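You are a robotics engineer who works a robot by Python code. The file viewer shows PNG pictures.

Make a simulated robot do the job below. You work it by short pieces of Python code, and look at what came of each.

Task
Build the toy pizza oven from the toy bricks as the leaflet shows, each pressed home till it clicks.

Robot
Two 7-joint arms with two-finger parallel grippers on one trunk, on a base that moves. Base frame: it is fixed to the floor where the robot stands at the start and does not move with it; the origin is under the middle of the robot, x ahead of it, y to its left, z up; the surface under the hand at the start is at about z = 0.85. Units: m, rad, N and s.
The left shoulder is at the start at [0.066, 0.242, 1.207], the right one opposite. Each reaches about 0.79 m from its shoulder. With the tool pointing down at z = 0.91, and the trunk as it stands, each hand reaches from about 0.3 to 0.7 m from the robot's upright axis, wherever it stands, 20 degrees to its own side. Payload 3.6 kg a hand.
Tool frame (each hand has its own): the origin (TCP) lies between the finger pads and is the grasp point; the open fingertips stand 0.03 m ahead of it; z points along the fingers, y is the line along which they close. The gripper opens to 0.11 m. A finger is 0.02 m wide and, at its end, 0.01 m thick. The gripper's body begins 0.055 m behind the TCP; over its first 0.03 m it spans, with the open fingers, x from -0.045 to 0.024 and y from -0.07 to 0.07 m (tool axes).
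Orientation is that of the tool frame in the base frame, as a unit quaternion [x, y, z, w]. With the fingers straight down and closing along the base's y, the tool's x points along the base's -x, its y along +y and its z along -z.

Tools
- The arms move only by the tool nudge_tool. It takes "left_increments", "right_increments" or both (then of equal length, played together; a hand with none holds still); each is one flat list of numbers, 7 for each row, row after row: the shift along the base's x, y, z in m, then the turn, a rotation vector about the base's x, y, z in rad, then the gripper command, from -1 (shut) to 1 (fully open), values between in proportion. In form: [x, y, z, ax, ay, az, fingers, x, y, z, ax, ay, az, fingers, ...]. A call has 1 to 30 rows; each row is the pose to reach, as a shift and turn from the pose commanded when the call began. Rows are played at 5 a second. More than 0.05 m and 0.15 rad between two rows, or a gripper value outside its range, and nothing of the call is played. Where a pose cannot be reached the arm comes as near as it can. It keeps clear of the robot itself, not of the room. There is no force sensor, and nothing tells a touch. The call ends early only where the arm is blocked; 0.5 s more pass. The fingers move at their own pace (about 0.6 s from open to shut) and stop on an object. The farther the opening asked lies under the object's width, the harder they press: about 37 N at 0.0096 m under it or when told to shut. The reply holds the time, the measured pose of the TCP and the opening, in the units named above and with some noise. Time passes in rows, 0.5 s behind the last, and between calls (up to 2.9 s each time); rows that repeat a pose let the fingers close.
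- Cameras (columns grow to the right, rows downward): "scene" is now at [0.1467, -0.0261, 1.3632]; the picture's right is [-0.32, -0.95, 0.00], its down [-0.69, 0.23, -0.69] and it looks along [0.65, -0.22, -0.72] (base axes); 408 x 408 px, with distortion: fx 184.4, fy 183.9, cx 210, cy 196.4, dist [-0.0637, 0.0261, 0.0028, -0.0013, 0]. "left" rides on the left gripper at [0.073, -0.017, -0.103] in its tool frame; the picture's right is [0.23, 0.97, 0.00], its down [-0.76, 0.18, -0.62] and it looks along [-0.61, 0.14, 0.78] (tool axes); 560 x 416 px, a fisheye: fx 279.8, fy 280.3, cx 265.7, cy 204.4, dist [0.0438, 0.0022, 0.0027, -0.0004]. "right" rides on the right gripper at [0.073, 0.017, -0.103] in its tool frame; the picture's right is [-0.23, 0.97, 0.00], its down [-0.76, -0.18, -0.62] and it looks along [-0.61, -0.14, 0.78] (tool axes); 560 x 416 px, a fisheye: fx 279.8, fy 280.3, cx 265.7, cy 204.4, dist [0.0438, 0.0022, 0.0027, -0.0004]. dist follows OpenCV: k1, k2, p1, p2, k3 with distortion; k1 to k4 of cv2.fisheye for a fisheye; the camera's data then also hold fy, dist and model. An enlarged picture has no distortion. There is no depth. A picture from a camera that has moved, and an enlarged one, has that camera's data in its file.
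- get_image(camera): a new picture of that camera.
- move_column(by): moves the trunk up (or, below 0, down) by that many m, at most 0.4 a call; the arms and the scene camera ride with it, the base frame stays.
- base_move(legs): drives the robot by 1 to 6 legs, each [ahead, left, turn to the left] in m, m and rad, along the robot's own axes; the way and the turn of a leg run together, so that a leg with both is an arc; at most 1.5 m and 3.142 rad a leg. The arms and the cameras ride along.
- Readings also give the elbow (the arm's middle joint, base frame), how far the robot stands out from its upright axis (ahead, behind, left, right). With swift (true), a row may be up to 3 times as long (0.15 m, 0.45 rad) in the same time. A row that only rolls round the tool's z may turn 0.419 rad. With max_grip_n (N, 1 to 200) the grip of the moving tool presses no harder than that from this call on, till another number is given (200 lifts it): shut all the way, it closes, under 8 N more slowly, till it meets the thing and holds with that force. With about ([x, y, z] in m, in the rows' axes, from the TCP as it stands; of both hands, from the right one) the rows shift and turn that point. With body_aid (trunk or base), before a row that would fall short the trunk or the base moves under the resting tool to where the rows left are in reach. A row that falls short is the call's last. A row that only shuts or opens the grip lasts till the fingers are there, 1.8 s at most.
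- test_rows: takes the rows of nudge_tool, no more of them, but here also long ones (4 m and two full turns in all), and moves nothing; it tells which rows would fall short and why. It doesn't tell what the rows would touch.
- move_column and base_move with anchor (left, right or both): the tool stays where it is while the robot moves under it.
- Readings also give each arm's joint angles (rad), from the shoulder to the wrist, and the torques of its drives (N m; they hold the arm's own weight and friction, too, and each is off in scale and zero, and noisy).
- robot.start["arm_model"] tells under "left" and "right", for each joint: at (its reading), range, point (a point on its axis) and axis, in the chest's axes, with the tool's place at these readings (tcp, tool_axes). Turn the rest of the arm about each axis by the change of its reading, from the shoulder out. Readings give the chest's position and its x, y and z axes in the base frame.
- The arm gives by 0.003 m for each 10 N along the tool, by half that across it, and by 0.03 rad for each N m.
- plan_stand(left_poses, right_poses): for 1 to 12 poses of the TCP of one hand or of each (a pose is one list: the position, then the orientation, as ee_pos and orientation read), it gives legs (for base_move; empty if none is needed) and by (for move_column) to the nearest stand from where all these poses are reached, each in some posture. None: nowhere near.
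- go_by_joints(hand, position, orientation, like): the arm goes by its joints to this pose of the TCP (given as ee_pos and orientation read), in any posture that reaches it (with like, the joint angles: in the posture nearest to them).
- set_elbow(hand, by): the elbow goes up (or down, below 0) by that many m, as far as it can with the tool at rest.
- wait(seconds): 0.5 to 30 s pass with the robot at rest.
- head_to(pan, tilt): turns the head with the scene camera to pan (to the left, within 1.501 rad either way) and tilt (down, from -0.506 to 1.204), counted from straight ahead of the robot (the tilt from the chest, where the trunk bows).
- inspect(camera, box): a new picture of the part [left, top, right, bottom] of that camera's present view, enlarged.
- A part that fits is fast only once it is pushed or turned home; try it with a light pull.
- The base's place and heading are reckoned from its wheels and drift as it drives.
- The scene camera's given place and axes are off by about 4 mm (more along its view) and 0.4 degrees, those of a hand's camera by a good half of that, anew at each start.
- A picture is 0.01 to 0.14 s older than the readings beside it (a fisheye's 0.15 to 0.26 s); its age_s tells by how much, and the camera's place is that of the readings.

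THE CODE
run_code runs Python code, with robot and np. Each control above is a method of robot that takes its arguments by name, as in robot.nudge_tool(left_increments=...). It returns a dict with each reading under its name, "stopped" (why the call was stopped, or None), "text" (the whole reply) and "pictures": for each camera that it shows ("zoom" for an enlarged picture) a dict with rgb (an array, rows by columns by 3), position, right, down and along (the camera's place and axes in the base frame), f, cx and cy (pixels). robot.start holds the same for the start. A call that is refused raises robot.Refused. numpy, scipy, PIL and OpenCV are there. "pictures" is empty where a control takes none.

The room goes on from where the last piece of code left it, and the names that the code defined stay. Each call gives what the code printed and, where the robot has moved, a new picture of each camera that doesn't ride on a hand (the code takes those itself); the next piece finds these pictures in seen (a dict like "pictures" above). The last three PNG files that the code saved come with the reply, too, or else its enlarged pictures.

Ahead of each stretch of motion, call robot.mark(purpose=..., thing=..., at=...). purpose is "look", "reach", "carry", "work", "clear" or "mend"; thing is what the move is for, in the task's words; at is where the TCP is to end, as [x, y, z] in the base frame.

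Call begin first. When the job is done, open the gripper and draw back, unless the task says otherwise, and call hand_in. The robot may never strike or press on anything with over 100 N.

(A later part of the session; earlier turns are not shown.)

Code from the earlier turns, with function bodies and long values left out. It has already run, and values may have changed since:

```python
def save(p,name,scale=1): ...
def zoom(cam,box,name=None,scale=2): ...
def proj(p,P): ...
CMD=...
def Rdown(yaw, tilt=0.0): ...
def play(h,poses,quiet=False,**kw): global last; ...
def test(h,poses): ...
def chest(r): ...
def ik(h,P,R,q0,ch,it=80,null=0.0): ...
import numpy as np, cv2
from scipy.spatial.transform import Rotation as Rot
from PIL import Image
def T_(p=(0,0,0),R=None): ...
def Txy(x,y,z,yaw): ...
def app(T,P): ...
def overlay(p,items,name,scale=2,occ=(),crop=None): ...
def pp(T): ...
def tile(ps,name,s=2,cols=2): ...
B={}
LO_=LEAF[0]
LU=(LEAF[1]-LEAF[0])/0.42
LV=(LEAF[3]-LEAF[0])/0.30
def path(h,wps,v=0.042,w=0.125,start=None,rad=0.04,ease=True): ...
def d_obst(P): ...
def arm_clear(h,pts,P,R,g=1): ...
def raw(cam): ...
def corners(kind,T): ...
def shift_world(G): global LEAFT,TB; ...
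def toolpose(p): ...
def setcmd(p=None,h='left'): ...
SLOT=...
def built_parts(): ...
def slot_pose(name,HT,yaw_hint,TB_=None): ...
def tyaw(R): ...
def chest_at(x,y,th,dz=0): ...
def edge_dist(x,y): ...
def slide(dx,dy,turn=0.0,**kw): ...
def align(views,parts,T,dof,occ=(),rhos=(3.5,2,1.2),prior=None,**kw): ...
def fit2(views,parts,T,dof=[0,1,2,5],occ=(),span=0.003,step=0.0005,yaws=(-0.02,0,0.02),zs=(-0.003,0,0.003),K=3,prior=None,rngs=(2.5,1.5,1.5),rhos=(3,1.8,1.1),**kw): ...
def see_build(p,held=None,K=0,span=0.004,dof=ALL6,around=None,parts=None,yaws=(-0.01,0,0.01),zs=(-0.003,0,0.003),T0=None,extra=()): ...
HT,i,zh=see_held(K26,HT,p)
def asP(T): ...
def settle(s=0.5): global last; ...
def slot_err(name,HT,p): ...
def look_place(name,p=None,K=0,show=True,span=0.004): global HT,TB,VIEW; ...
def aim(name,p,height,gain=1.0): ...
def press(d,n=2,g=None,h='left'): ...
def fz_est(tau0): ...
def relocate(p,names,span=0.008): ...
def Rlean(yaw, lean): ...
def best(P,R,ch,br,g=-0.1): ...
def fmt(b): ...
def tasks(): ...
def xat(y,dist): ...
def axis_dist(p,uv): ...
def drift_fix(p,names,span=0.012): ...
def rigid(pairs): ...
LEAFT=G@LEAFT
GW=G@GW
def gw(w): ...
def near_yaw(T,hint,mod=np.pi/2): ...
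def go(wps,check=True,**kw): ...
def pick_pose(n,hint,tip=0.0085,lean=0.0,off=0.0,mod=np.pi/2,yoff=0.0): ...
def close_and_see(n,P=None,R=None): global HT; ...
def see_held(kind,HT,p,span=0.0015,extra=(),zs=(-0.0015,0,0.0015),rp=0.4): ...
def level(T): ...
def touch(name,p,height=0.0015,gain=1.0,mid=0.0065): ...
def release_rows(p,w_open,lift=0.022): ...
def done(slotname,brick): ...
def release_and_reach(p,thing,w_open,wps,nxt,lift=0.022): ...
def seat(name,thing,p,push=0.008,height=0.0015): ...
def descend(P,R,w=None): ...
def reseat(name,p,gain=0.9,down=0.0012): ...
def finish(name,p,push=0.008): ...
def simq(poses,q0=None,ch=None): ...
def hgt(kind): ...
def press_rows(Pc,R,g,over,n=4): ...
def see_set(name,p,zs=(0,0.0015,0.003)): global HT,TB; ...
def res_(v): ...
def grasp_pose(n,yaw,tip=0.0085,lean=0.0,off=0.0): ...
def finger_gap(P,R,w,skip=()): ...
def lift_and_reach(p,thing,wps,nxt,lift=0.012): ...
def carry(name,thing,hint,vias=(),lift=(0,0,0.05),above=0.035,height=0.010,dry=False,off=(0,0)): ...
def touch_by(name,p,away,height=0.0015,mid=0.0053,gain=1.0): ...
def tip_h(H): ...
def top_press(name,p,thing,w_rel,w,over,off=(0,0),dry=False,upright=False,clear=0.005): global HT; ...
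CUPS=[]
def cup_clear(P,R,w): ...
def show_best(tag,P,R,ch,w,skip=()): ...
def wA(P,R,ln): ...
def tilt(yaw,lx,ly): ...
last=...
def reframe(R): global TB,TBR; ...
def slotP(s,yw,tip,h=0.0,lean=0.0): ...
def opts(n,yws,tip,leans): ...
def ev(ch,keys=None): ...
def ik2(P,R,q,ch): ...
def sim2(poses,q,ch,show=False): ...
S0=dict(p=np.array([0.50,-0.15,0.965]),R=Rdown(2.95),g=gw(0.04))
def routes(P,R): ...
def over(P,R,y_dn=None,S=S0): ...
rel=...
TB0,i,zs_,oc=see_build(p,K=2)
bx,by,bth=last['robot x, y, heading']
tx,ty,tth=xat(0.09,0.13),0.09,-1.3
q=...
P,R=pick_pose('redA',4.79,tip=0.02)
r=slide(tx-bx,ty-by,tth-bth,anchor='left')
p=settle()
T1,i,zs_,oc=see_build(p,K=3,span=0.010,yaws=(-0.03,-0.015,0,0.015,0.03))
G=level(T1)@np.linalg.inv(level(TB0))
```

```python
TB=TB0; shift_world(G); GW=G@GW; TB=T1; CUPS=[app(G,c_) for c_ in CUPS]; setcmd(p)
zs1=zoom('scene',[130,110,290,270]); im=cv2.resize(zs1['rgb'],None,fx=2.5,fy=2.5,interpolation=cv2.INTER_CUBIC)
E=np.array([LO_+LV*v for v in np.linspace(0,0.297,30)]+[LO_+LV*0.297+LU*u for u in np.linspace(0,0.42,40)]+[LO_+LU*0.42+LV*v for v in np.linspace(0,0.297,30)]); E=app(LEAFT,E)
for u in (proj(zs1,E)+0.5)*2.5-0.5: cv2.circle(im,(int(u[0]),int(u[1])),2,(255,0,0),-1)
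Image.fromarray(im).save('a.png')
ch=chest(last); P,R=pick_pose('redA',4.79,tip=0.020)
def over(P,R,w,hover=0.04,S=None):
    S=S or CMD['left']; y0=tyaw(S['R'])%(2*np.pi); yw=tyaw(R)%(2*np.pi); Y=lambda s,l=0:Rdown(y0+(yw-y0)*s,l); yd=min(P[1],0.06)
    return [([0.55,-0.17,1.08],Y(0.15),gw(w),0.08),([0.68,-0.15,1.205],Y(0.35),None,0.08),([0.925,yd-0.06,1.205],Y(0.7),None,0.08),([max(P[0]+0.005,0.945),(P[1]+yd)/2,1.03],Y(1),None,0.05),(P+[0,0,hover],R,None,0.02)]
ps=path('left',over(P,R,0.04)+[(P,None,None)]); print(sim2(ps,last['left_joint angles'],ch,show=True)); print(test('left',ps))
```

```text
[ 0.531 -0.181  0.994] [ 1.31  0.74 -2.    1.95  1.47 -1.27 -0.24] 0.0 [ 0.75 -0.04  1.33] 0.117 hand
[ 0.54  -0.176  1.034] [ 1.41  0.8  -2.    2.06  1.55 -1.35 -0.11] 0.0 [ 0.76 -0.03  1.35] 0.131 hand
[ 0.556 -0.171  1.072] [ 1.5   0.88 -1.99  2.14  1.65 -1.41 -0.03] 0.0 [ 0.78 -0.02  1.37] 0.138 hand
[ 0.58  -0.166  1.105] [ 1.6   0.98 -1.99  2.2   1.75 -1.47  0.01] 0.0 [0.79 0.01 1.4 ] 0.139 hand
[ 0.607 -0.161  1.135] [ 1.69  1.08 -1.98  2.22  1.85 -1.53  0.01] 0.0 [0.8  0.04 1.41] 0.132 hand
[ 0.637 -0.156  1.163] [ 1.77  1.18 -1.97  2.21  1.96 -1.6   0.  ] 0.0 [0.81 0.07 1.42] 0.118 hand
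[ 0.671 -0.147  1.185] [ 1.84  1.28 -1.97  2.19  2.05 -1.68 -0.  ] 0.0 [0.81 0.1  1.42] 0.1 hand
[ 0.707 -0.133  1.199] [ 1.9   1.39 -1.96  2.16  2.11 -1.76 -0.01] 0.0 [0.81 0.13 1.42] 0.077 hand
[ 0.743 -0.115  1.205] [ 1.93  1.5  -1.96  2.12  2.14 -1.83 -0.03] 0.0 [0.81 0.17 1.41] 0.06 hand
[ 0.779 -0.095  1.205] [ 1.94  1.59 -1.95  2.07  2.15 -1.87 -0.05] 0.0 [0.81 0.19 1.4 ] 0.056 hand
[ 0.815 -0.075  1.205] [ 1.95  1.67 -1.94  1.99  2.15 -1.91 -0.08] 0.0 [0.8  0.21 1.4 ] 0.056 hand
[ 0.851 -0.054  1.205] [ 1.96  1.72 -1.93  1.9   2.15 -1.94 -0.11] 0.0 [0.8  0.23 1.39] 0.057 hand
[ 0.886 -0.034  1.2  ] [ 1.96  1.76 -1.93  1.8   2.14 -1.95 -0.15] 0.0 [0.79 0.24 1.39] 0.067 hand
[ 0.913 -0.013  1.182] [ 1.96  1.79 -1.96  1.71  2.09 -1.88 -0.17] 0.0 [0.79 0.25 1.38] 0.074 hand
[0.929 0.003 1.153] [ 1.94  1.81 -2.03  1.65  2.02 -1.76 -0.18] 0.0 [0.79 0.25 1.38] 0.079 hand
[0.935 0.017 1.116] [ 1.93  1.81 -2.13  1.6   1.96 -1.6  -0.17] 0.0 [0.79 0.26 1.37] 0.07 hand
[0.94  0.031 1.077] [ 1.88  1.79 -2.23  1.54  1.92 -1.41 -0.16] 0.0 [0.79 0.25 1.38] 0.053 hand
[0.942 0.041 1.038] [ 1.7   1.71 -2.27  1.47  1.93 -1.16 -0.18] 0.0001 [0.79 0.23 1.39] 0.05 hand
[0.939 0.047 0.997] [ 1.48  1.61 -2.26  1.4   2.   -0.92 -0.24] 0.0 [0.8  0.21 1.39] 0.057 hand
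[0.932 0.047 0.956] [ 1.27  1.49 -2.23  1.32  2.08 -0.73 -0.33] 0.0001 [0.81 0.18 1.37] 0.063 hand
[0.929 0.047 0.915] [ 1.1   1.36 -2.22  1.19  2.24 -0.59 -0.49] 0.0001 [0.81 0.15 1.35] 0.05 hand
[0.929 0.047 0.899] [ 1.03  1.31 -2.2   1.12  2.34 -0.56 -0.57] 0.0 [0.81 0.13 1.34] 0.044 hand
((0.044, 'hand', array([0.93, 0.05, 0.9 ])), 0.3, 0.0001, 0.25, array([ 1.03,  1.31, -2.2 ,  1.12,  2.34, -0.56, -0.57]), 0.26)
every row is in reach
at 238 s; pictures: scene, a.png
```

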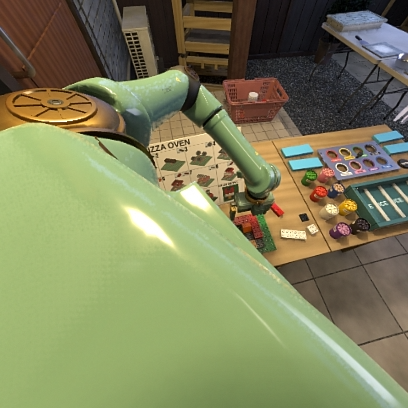

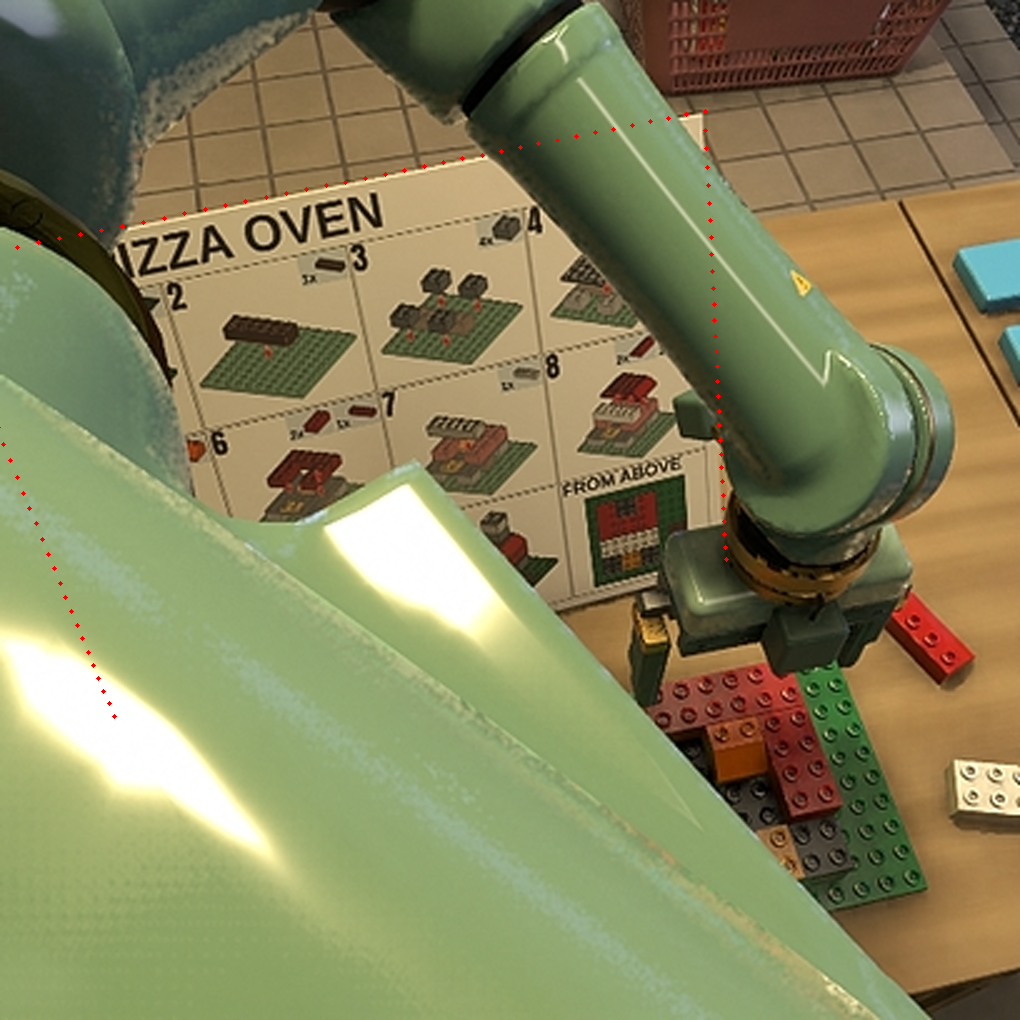

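```python
robot.mark(purpose='reach',thing='red 2x4 brick',at=list(map(float,P)))
r=go([w_[:3] if i==4 else w_ for i,w_ in enumerate(over(P,R,0.04,hover=0.035))])
p=settle(); setcmd(p); o=relocate(p,['redA','redB'],span=0.010); tile([p['rgb'][:, 72:488]]+o,'a.png',600)
print(last['left_joint angles'],last['left_elbow'])
```

```text
21 rows; least clearance (np.float64(0.05), 'hand', array([0.942, 0.042, 1.032])) joint margin 0.00 ik err 0.0001 end q [ 1.42  1.38 -2.54  1.26  2.26 -0.58 -0.48] elbow [0.811 0.146 1.369]
left t 242.3 pos [0.9285 0.0495 0.9337] err mm [-0.1484  2.614  -0.17  ] rot err [ 0.0042  0.0016 -0.0009] w 0.0394 stopped None
redA [0.9202 0.0534 0.8515] yaw 1.6548 tilt [0.0000 0.0000] moved mm [-7.5  3.6 -0.4] 0.65 34.6
redB [0.9677 0.1628 0.8514] yaw 1.6280 tilt [0.0000 0.0000] moved mm [-6.8  5.1 -0.6] 0.86 45.6
[1.152, 1.429, -2.192, 1.253, 2.15, -0.658, -0.41] [0.8097, 0.1587, 1.3617]
at 243 s; pictures: scene, a.png
```

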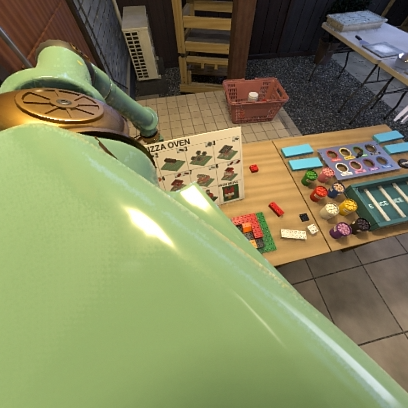

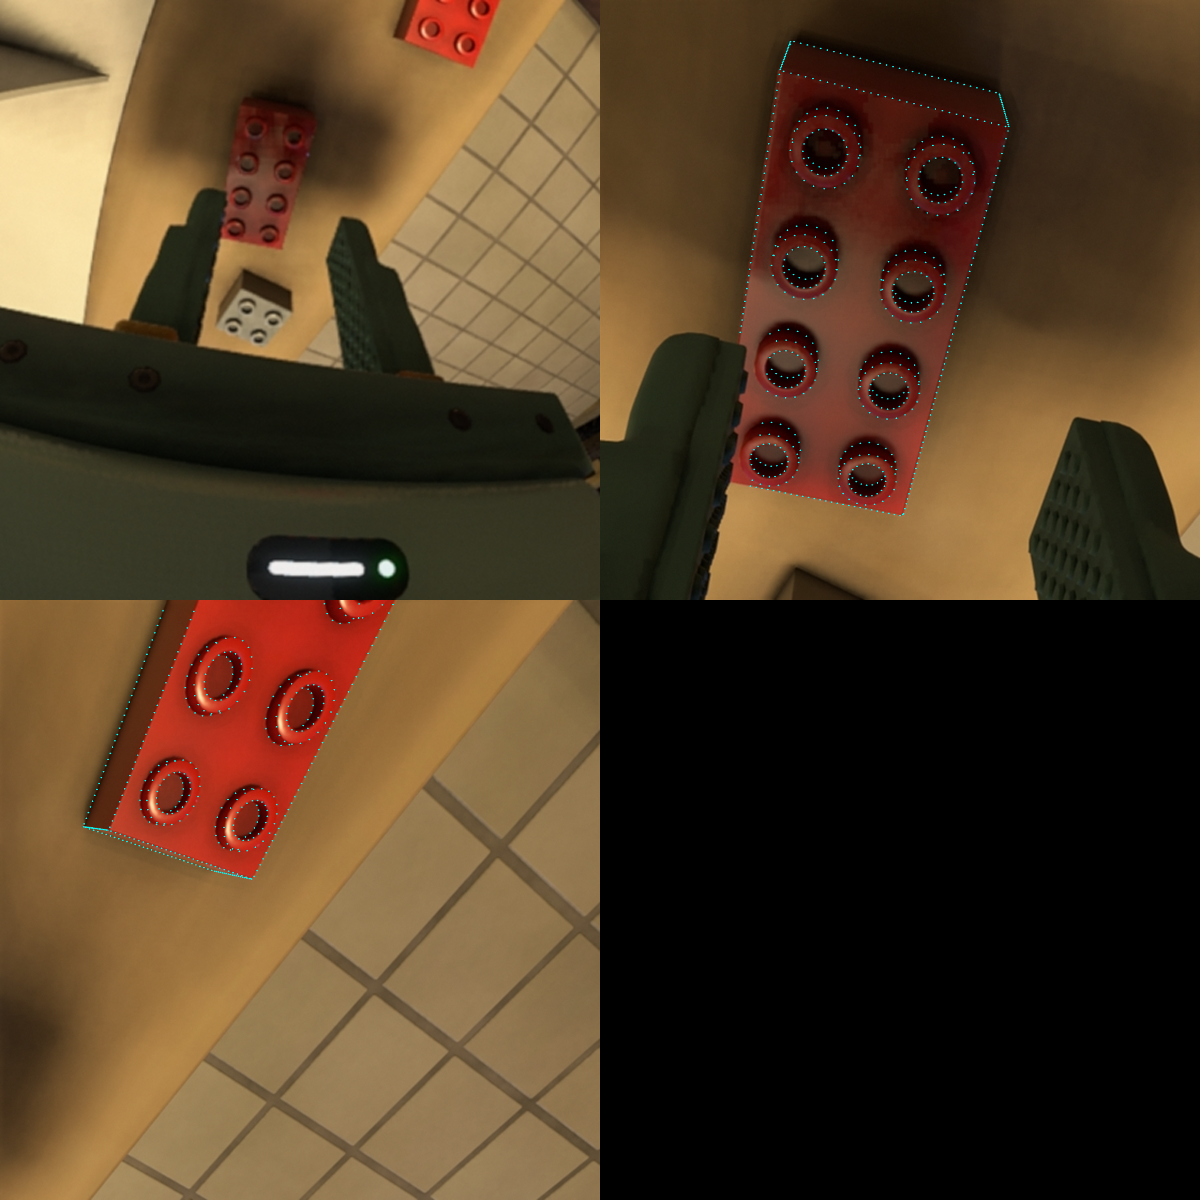

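```python
def peek(n):
    p=raw('left'); Tt=toolpose(p); k,T=B[n]
    H_,i,zh=see_held(k,np.linalg.inv(Tt)@T,p,span=0.003); B[n]=(k,Tt@H_)
    print('tip in brick frame',tip_h(H_).round(2),'z axis',H_[:3,2],'x axis',H_[:3,0],i['inl'],i['score']); overlay(zh,[(k,Tt@H_)],'b.png',1.25); return p,H_
P,R=pick_pose('redA',4.79,tip=0.0203)
robot.mark(purpose='reach',thing='red 2x4 brick',at=list(map(float,P)))
r=descend(P,R); p,H_=peek('redA')
zl=zoom('scene',[145,120,255,230]); save(zl,'a.png',3)
```

```text
4 rows; least clearance (np.float64(0.036), 'hand', array([0.921, 0.051, 0.899])) joint margin 0.36 ik err 0.0000 end q [ 1.04  1.33 -2.19  1.18  2.26 -0.55 -0.5 ] elbow [0.807 0.142 1.338]
left t 244.4 pos [0.9217 0.0494 0.9021] err mm [ 0.5067 -1.1062  3.285 ] rot err [-0.007  -0.0017  0.0051] w 0.0394 stopped None
tip in brick frame [-1.74  1.73 20.27] z axis [-0.0101  0.0029 -0.9999] x axis [ 0.9999  0.0053 -0.0101] 0.69 36.9
at 244 s; pictures: scene, b.png, a.png
```

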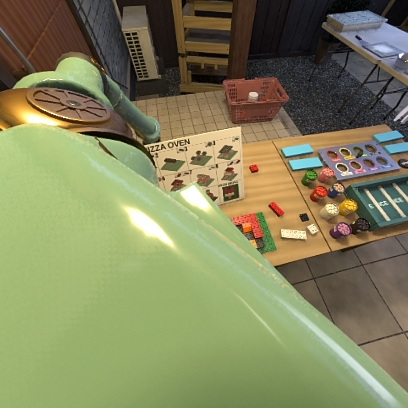

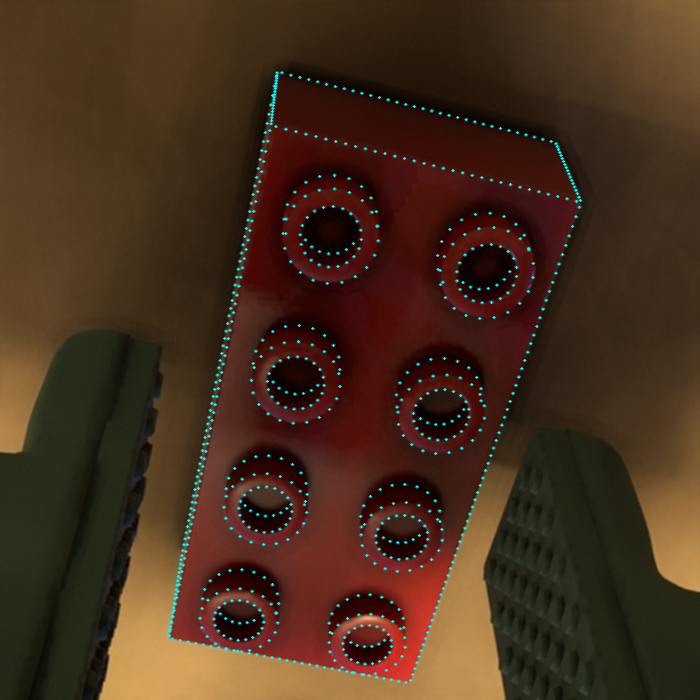

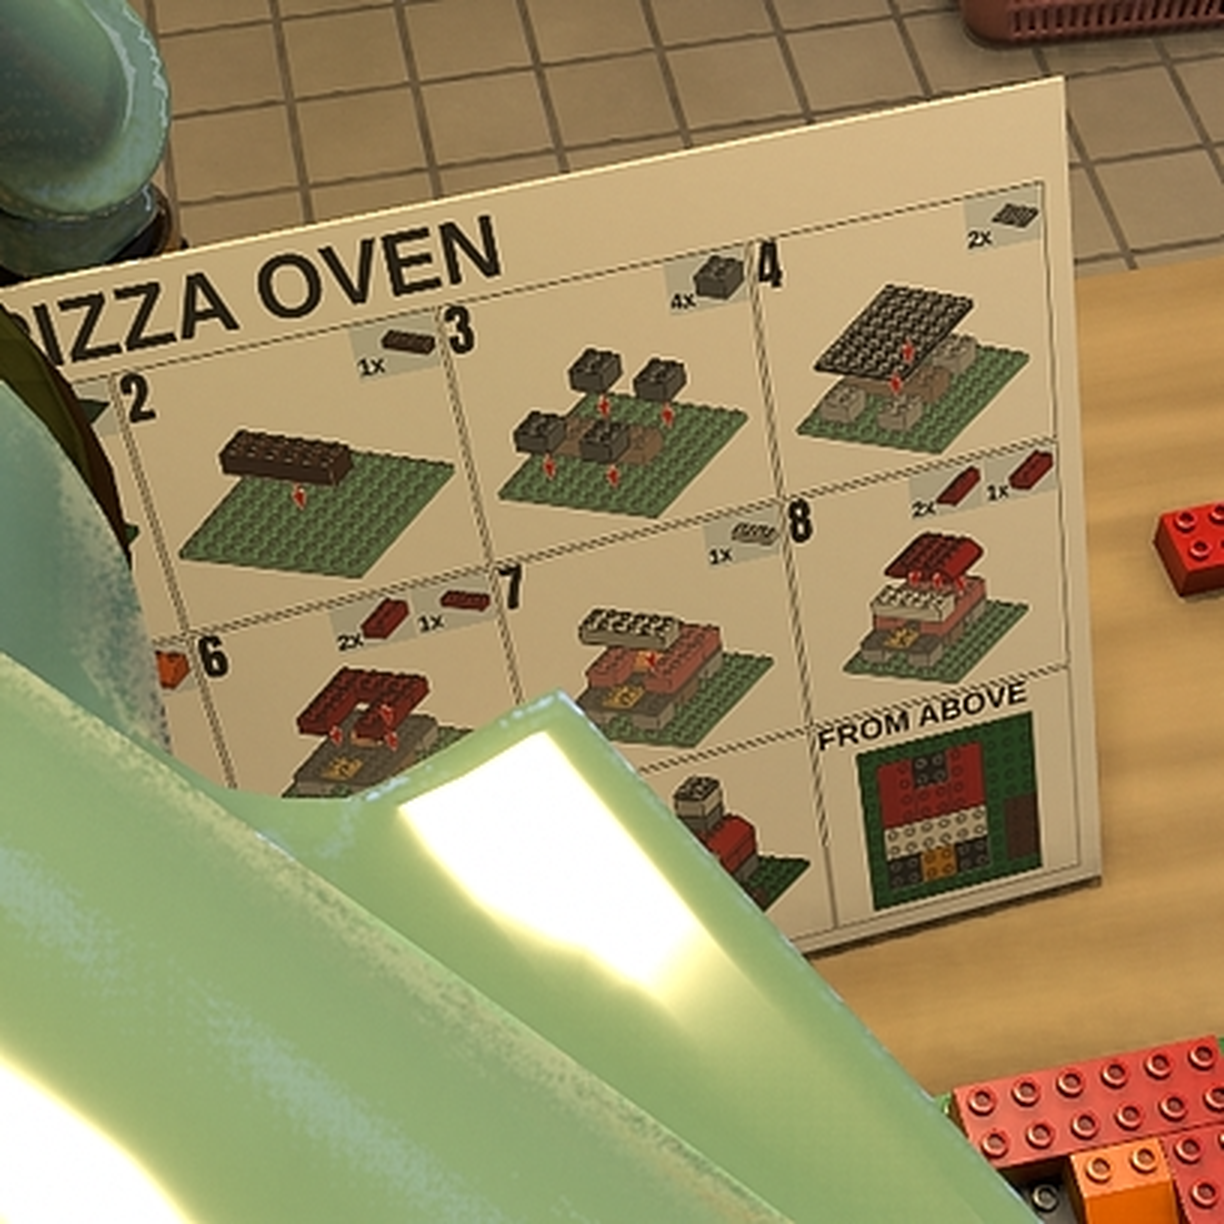

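```python
def centre_and_close(n,H_,want):
    global HT
    c=CMD['left']; k,T=B[n]; d=T[:3,:3]@(np.array(want)-tip_h(H_))*1e-3; Pn=c['p']+d
    play('left',[(Pn,c['R'],c['g'])]*0+[(Pn,c['R'],c['g']),(Pn,c['R'],-1),(Pn,c['R'],-1)]); p=raw('left')
    HT,i,zh=see_held(k,np.linalg.inv(toolpose(p))@T,p,span=0.003)
    print('tip',tip_h(HT).round(2),i,'z axis',HT[:3,2],'x axis',HT[:3,0]); overlay(zh,[(k,toolpose(p)@HT)],'b.png',1.25); return p
p=centre_and_close('redA',H_,(0,0,20.1))
```

```text
left t 245.3 pos [0.9223 0.0504 0.901 ] err mm [-0.4737 -1.99    2.3429] rot err [-0.0085 -0.0004  0.0051] w 0.0245 stopped None
tip [-0.34  0.04 20.64] {'n': 378, 'of': 429, 'inl': 0.59, 'med': 0.47, 'score': 33.6, 'd_mm': 0.21} z axis [-0.0096  0.0019 -1.    ] x axis [ 0.9999  0.0052 -0.0096]
at 245 s; pictures: scene, b.png
```

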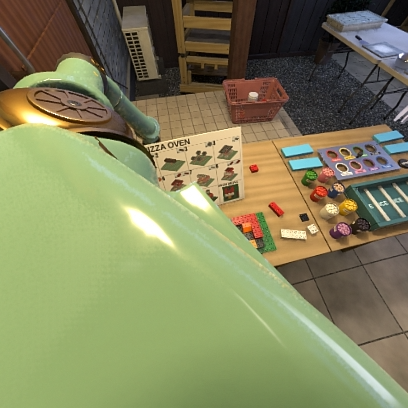

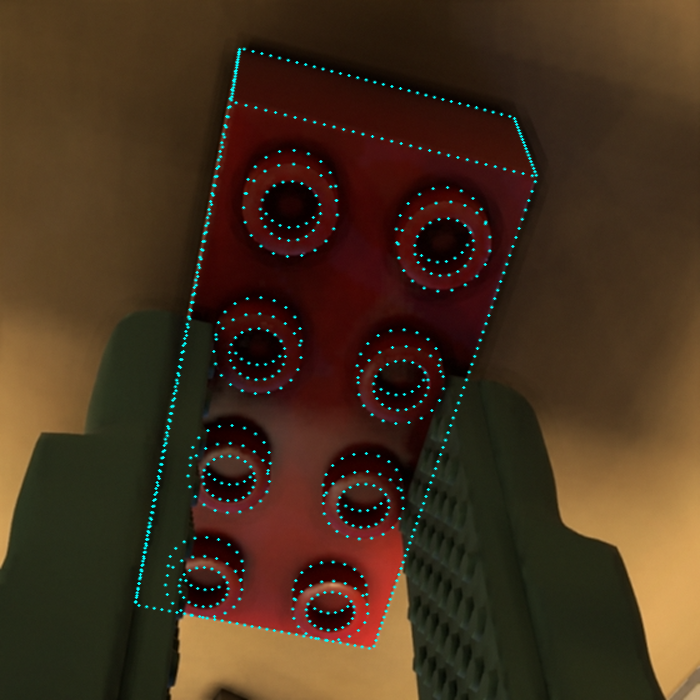

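```python
def back_vias(c,yw1):
    y0=tyaw(c['R'])%(2*np.pi); Y=lambda s:Rdown(y0+(yw1-y0)*s); P=c['p']; yd=min(P[1],0.06)
    return [([max(P[0]+0.005,0.945),(P[1]+yd)/2,1.04],Y(0.02)),([0.925,yd-0.06,1.215],Y(0.3)),([0.68,-0.14,1.215],Y(0.65)),([0.54,-0.145,1.08],Y(0.9))]
def carry(name,thing,hint,vias=(),lift=(0,0,0.05),above=0.035,height=0.010,dry=False,off=(0,0),rad=0.05):
    c=CMD['left']; Tg,_=slot_pose(name,HT,hint,level(TB)); Pg,Rg=asP(Tg); Po=Pg+TB[:3,:3]@np.r_[off,0]
    pts=[c['p']+np.array(lift)]+[np.array(v[0]) for v in vias]+[Po+[0,0,height+above]]
    L=np.r_[0,np.cumsum([np.linalg.norm(b-a) for a,b in zip(pts,pts[1:])])]; rv=(Rg*c['R'].inv()).as_rotvec()
    wps=[(pts[0],None,None,0.025)]+[(pts[i+1],v[1] if len(v)>1 and v[1] is not None else Rot.from_rotvec(rv*L[i+1]/L[-1])*c['R'],None,rad) for i,v in enumerate(vias)]+[(pts[-1],Rg,None,0.02),(Po+[0,0,height],None,None)]
    ps=path('left',wps); ps.insert(len(ps)-1,tuple([(ps[-1][0]*0.75+ps[-2][0]*0.25),ps[-1][1],ps[-1][2]]))
    kind=SLOT[name][0]; cs=corners(kind,np.eye(4)); print('load to leaflet %.3f'%min(d_obst(app(T_(a,b)@HT,cs)).min() for a,b,g in ps))
    print(len(ps),sim2(ps,last['left_joint angles'],chest(last),show=dry)); t=test('left',ps[:30])
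    if 'every row' not in t or dry: print('NOT PLAYED:',t); return None
    robot.mark(purpose='carry',thing=thing,at=list(map(float,Pg)))
    return play('left',ps)
r=carry('rL','red 2x4 brick',2.97,vias=back_vias(CMD['left'],2.97),lift=(0.003,0,0.04),above=0.04,height=0.011,off=(-0.006,-0.006),rad=0.08)
if r is not None and not r['stopped']: p,Tg=look_place('rL',K=2); print(last['left_joint angles'],last['left_elbow'],tip_h(HT))
```

```text
load to leaflet 0.048
24 ((0.049, 'hand', array([0.94, 0.05, 1.05])), 0.22, 0.0001, 0.19, array([ 0.94,  0.69, -1.78,  1.98,  1.25, -1.48, -0.11]), 0.26)
left t 250.4 pos [ 0.482  -0.1335  0.9473] err mm [ 0.2681 -0.5764  3.6865] rot err [-0.0022  0.0085 -0.0002] w 0.0245 stopped None
held [ 3.5003 -0.8818 47.6989] 0.75 37.4 | build [0.4814 -0.1876 0.8528] yaw -1.7415 tilt [0.0012 0.0012] 0.76 38.1
ERR mm [-4.75 -5.23 13.72] mrad [-9.8 -0.9  4.3] tool [ 0.4825 -0.1348  0.9464] cmd [ 0.4817 -0.1329  0.9436]
[0.85, 0.707, -1.67, 1.988, 1.251, -1.539, -0.147] [0.7268, 0.0009, 1.2303] [-0.3901  0.0325 20.7017]
at 251 s; pictures: scene, a.png
```

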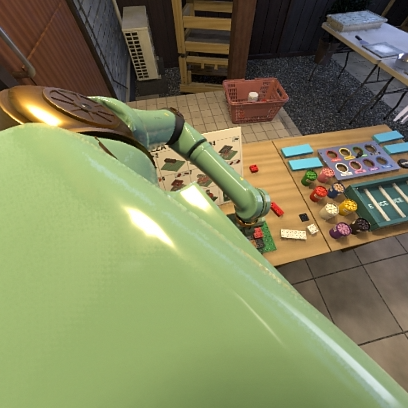

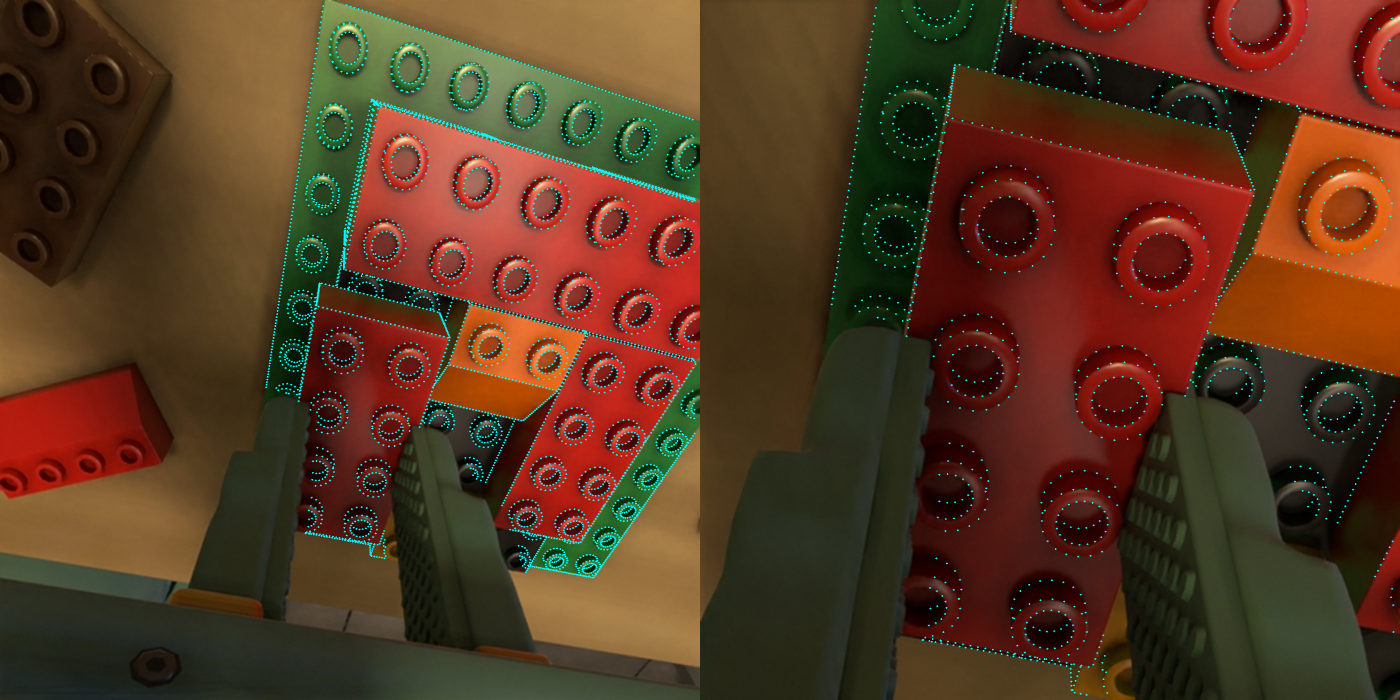

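```python
TBR=CMD['left']['R']
robot.mark(purpose='work',thing='red 2x4 brick',at=list(map(float,Tg[:3,3])))
tau0=np.array(last['left_joint torques'])
touch_by('rL',p,(-0.0015,-0.0015),mid=0.0075,gain=1.03); p,Tg=look_place('rL'); print(fz_est(tau0))
p,ok=finish('rL',p,push=0.011); print(ok,tip_h(HT),fz_est(tau0))
```

```text
left t 252.4 pos [ 0.4864 -0.139   0.9365] err mm [ 0.692  -0.4113  5.1506] rot err [-0.0041  0.0105  0.0061] w 0.0245 stopped None
held [ 3.4427 -0.8361 47.6903] 0.74 34.9 | build [0.4811 -0.1872 0.8526] yaw -1.7391 tilt [0.0037 -0.0016] 0.77 38.6
ERR mm [ 0.1  -0.18  3.16] mrad [-6.2 -4.   0.6] tool [ 0.4857 -0.1401  0.9357] cmd [ 0.4857 -0.1386  0.9313]
4.3
left t 253.9 pos [ 0.4853 -0.1403  0.9316] err mm [-0.408  -1.7113 11.2506] rot err [-0.0044  0.0065  0.002 ] w 0.0245 stopped None
held [ 3.4018 -0.8957 47.3441] 0.78 35.5 | build [0.4794 -0.1864 0.8541] yaw -1.7394 tilt [0.0039 0.0007] 0.79 39.2
ERR mm [ 0.14 -0.2  -0.29] mrad [-3.2 -1.1  0.5] tool [ 0.484  -0.1395  0.9334] cmd [ 0.4857 -0.1386  0.9203]
drop 3.45 mm
True [-0.415   0.011  20.3443] 17.3
at 254 s; pictures: scene, a.png
```

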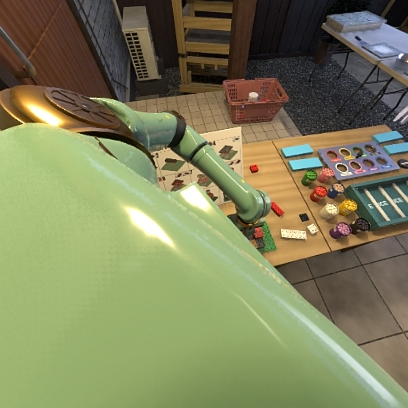

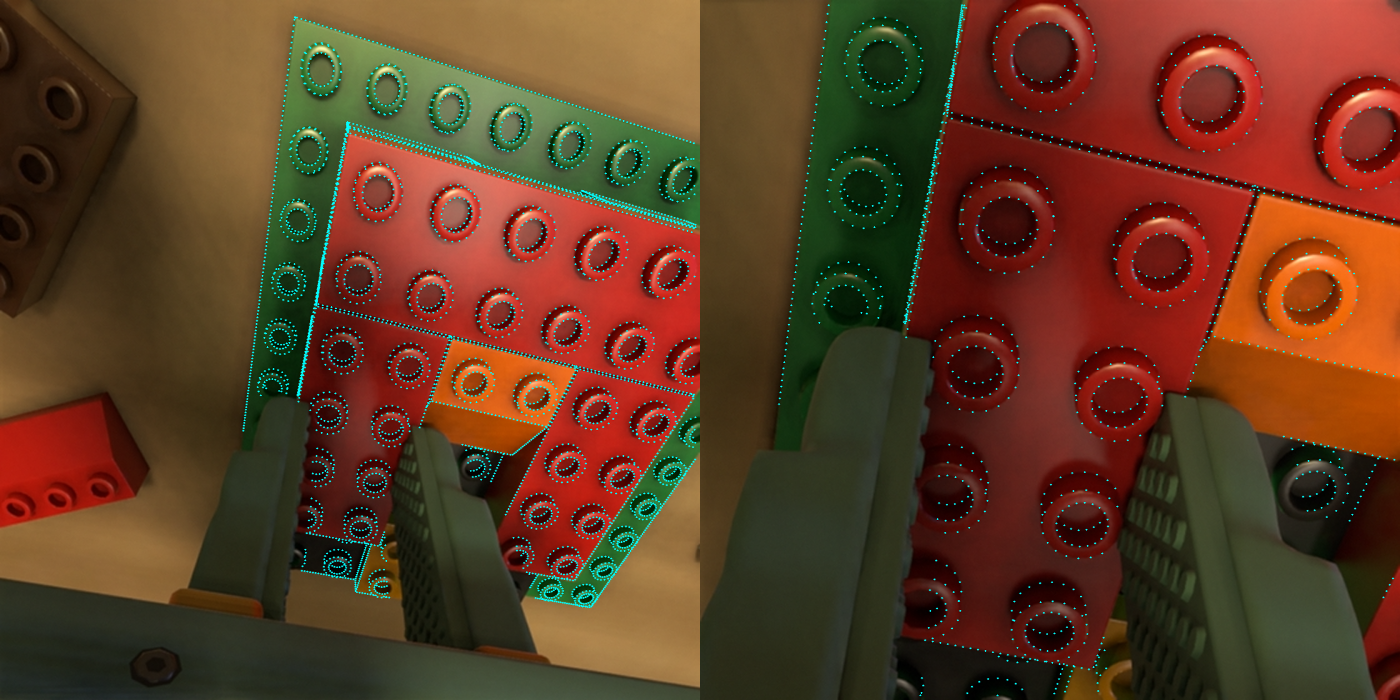

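```python
done('rL','redA')
for yw,w in ((2.65,0.107),(4.22,0.046)):
    P,R=pick_pose('white26',yw,tip=0.006); print(yw,P,finger_gap(P,R,w,['white26']),cup_clear(P,R,w))
    rel=release_rows(p,0.036,0.016); st=dict(p=rel[-1][0],R=rel[-1][1],g=rel[-1][2])
    ps=path('left',[([0.46,-0.2,0.96],None,gw(0.06),0.03),(P+[0,0,0.05],R,gw(w),0.01),(P,None,None)],start=st); print(sim2(rel+ps,last['left_joint angles'],chest(last)),test('left',rel+ps))
```

```text
2.65 [ 0.4116 -0.3365  0.8859] [(7.1, 'white22'), (15.1, 'base'), (52.1, 'blk22')] 0.0841343982828516
((0.085, 'up', array([ 0.49, -0.14,  0.93])), 0.38, 0.0001, 0.24, array([ 0.92, -0.02, -1.54,  0.75,  1.42, -1.32, -1.09]), -0.0) every row is in reach
4.22 [ 0.4139 -0.3403  0.8859] [(48.5, 'white22'), (51.4, 'slopeR'), (51.8, 'blk22')] 0.08922378397861111
((0.085, 'up', array([ 0.49, -0.14,  0.93])), 0.37, 0.0001, 0.2, array([ 0.9 , -0.03, -1.46,  0.71,  1.37, -1.35,  0.45]), -0.0) every row is in reach
at 254 s; pictures: scene
```

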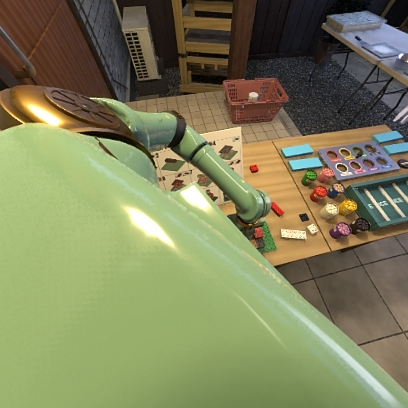

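```python
P,R=pick_pose('white26',2.65,tip=0.006)
r=release_and_reach(p,'red 2x4 brick (left wall)',0.036,[([0.46,-0.2,0.962],None,gw(0.06),0.03),([0.425,-0.30,0.955],R,gw(0.107),0.03),(P+[0,0,0.045],R,None)],'white 2x6 brick',lift=0.016)
p=settle(); setcmd(p); o=relocate(p,['white26','white22','slopeR']); tile([p['rgb'][:, 72:488]]+o,'a.png',600)
P,R=pick_pose('white26',2.65,tip=0.006); print(finger_gap(P,R,last['left_gripper_width'],['white26']),last['left_joint angles'])
```

```text
12 rows; least clearance (np.float64(0.085), 'up', array([ 0.486, -0.139,  0.934])) joint margin 0.48 ik err 0.0001 end q [ 0.99  0.08 -1.54  0.99  1.48 -1.46 -0.92] elbow [ 0.567 -0.117  1.229]
left t 257.9 pos [ 0.4103 -0.3385  0.9354] err mm [-1.2966 -1.9787  4.5232] rot err [0.0014 0.0058 0.0013] w 0.1072 stopped None
white26 [0.4118 -0.3405 0.8521] yaw -2.0558 tilt [-0.0000 -0.0000] moved mm [-2.8 -3.2 -0.8] 0.88 47.5
white22 [0.4002 -0.4247 0.8517] yaw -1.5479 tilt [0.0000 0.0000] moved mm [-2.5 -2.9 -0.5] 0.71 49.4
slopeR [1.2732 0.7400 -7.1868] yaw 1.1326 tilt [0.0000 0.0000] moved mm [  738.7  1082.5 -8040. ] 0.38 37.2
[(6.6, 'white22'), (18.7, 'base'), (53.2, 'blk22')] [0.99, 0.086, -1.534, 1.007, 1.485, -1.477, -0.911]
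at 258 s; pictures: scene, a.png
```

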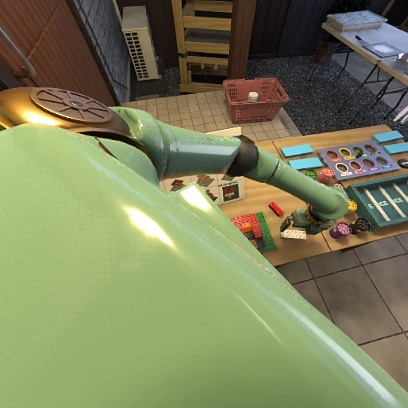

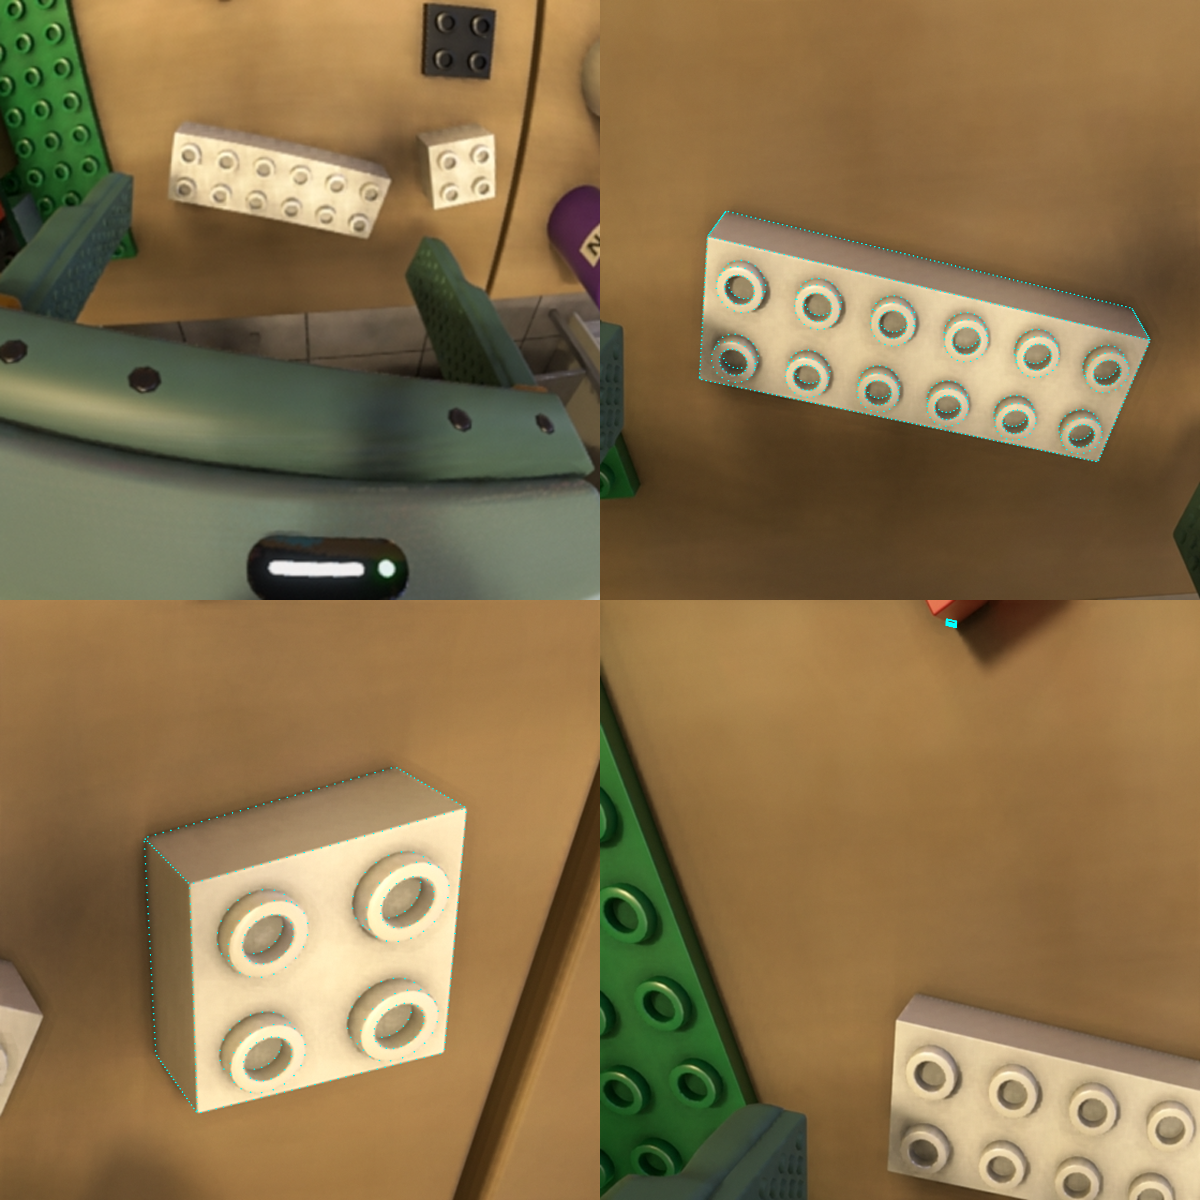

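```python
B['slopeR']=((4,2,'s'),Txy(0.5345,-0.3425,0.8525,0.2255)); relocate(p,['blk22'])
robot.mark(purpose='reach',thing='white 2x6 brick',at=list(map(float,P)))
r=descend(P,R)
if r is not None and not r['stopped']:
    p=close_and_see('white26'); print(tip_h(HT))
    if 0.092<last['left_gripper_width']<0.097:
        r=carry('white26','white 2x6 brick',2.97,vias=[([0.425,-0.29,0.972],)],lift=(0,0,0.06),above=0.028,height=0.011)
        if r is not None and not r['stopped']: p,Tg=look_place('white26',K=2); print(last['left_joint angles'],last['left_elbow'])
```

```text
blk22 [0.4566 -0.4329 0.8514] yaw -1.7569 tilt [-0.0000 -0.0000] moved mm [-0.8 -0.7 -1. ] 0.84 46.0
4 rows; least clearance (np.float64(0.154), 'hand', array([ 0.409, -0.34 ,  0.885])) joint margin 0.37 ik err 0.0001 end q [ 0.92 -0.03 -1.54  0.73  1.42 -1.32 -1.09] elbow [ 0.53  -0.116  1.213]
left t 259.4 pos [ 0.4138 -0.3386  0.8873] err mm [4.9656 1.1629 2.2483] rot err [0.0014 0.0058 0.0004] w 0.1072 stopped None
left t 260.2 pos [ 0.4141 -0.3387  0.8876] err mm [5.2656 1.0629 2.5483] rot err [-0.001   0.0044  0.0004] w 0.0944 stopped None
held at [ 1.28 -0.79 33.29] {'n': 645, 'of': 727, 'inl': 0.69, 'med': 0.36, 'score': 38.7, 'd_mm': 0.07} z axis [ 0.0009  0.0047 -1.    ] x axis [0.0003 1.     0.0047]
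[0.0084 1.7104 6.2936]
load to leaflet 0.164
9 ((0.092, 'up', array([ 0.46, -0.17,  0.95])), 0.43, 0.0001, 0.25, array([ 0.87,  0.6 , -1.63,  1.88,  1.32, -1.6 , -0.15]), -0.03)
left t 262.4 pos [ 0.4684 -0.1666  0.95  ] err mm [3.4459 1.7783 0.3873] rot err [ 0.0028  0.0002 -0.0034] w 0.0944 stopped None
held [ 1.3287 -0.789  33.2574] 0.78 40.9 | build [0.4804 -0.1876 0.8528] yaw -1.7384 tilt [0.0041 -0.0005] 0.83 38.6
ERR mm [-2.1   0.72 12.2 ] mrad [ 4.7 -0.2 -3.6] tool [ 0.4668 -0.1679  0.9495] cmd [ 0.465  -0.1684  0.9496]
[0.89, 0.609, -1.651, 1.89, 1.318, -1.583, -0.154] [0.7054, -0.0274, 1.2254]
at 263 s; pictures: scene, b.png, a.png
```

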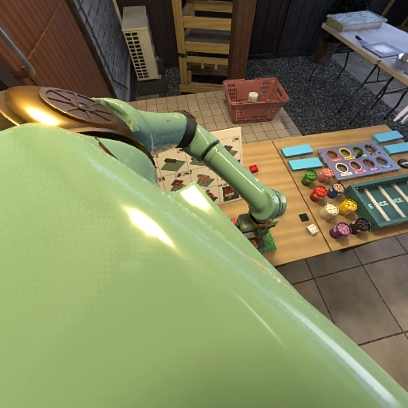

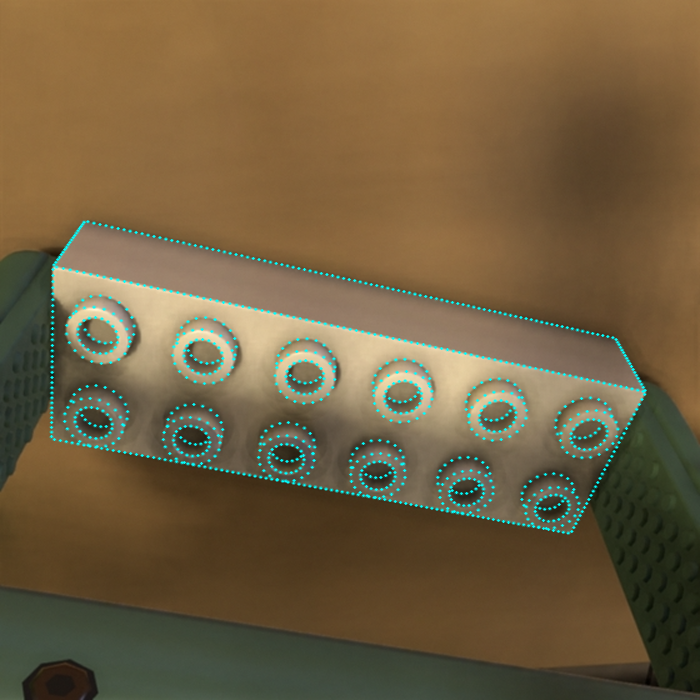

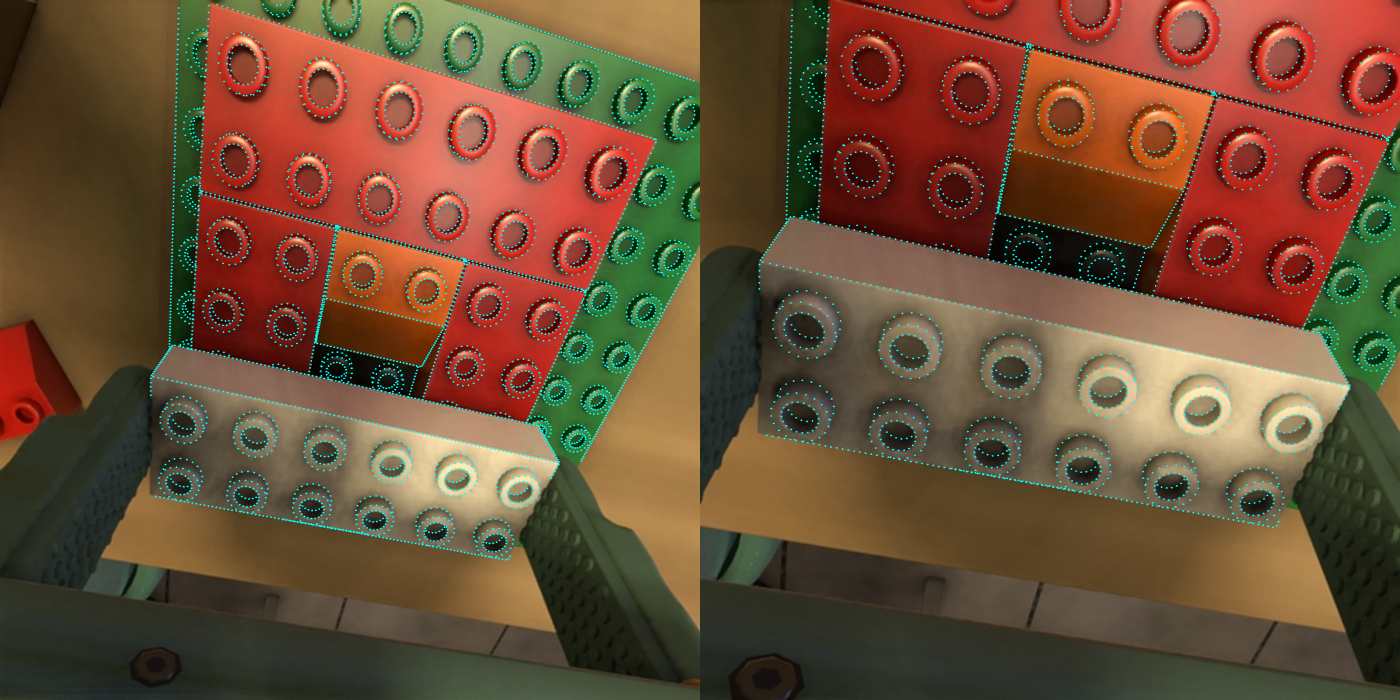

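```python
p,ok=seat('white26','white 2x6 brick',p,push=0.011); print(ok,tip_h(HT))
```

```text
left t 263.9 pos [ 0.4679 -0.1697  0.9409] err mm [3.8423 0.6191 1.9883] rot err [0.0026 0.0036 0.0031] w 0.0944 stopped None
held [ 1.3253 -0.7747 33.2526] 0.76 41.4 | build [0.4801 -0.1867 0.8519] yaw -1.7323 tilt [0.0043 -0.0021] 0.81 38.6
ERR mm [ 0.01 -0.03  3.46] mrad [-6.8 -1.2 -0.6] tool [ 0.4655 -0.1691  0.9399] cmd [ 0.4641 -0.1703  0.9389]
left t 265.2 pos [ 0.4662 -0.1691  0.9377] err mm [2.1423 1.2191 9.7883] rot err [-0.0016  0.002   0.0011] w 0.0944 stopped None
held [ 1.3224 -0.8171 33.1425] 0.76 40.6 | build [0.4799 -0.1871 0.8526] yaw -1.7336 tilt [0.0049 -0.0009] 0.83 38.8
ERR mm [ 0.03 -0.06  0.14] mrad [-6.3  0.1 -0.9] tool [ 0.4653 -0.1695  0.9372] cmd [ 0.4641 -0.1703  0.9279]
drop 3.32 mm
True [0.0149 1.673  6.1441]
at 266 s; pictures: scene, a.png
```

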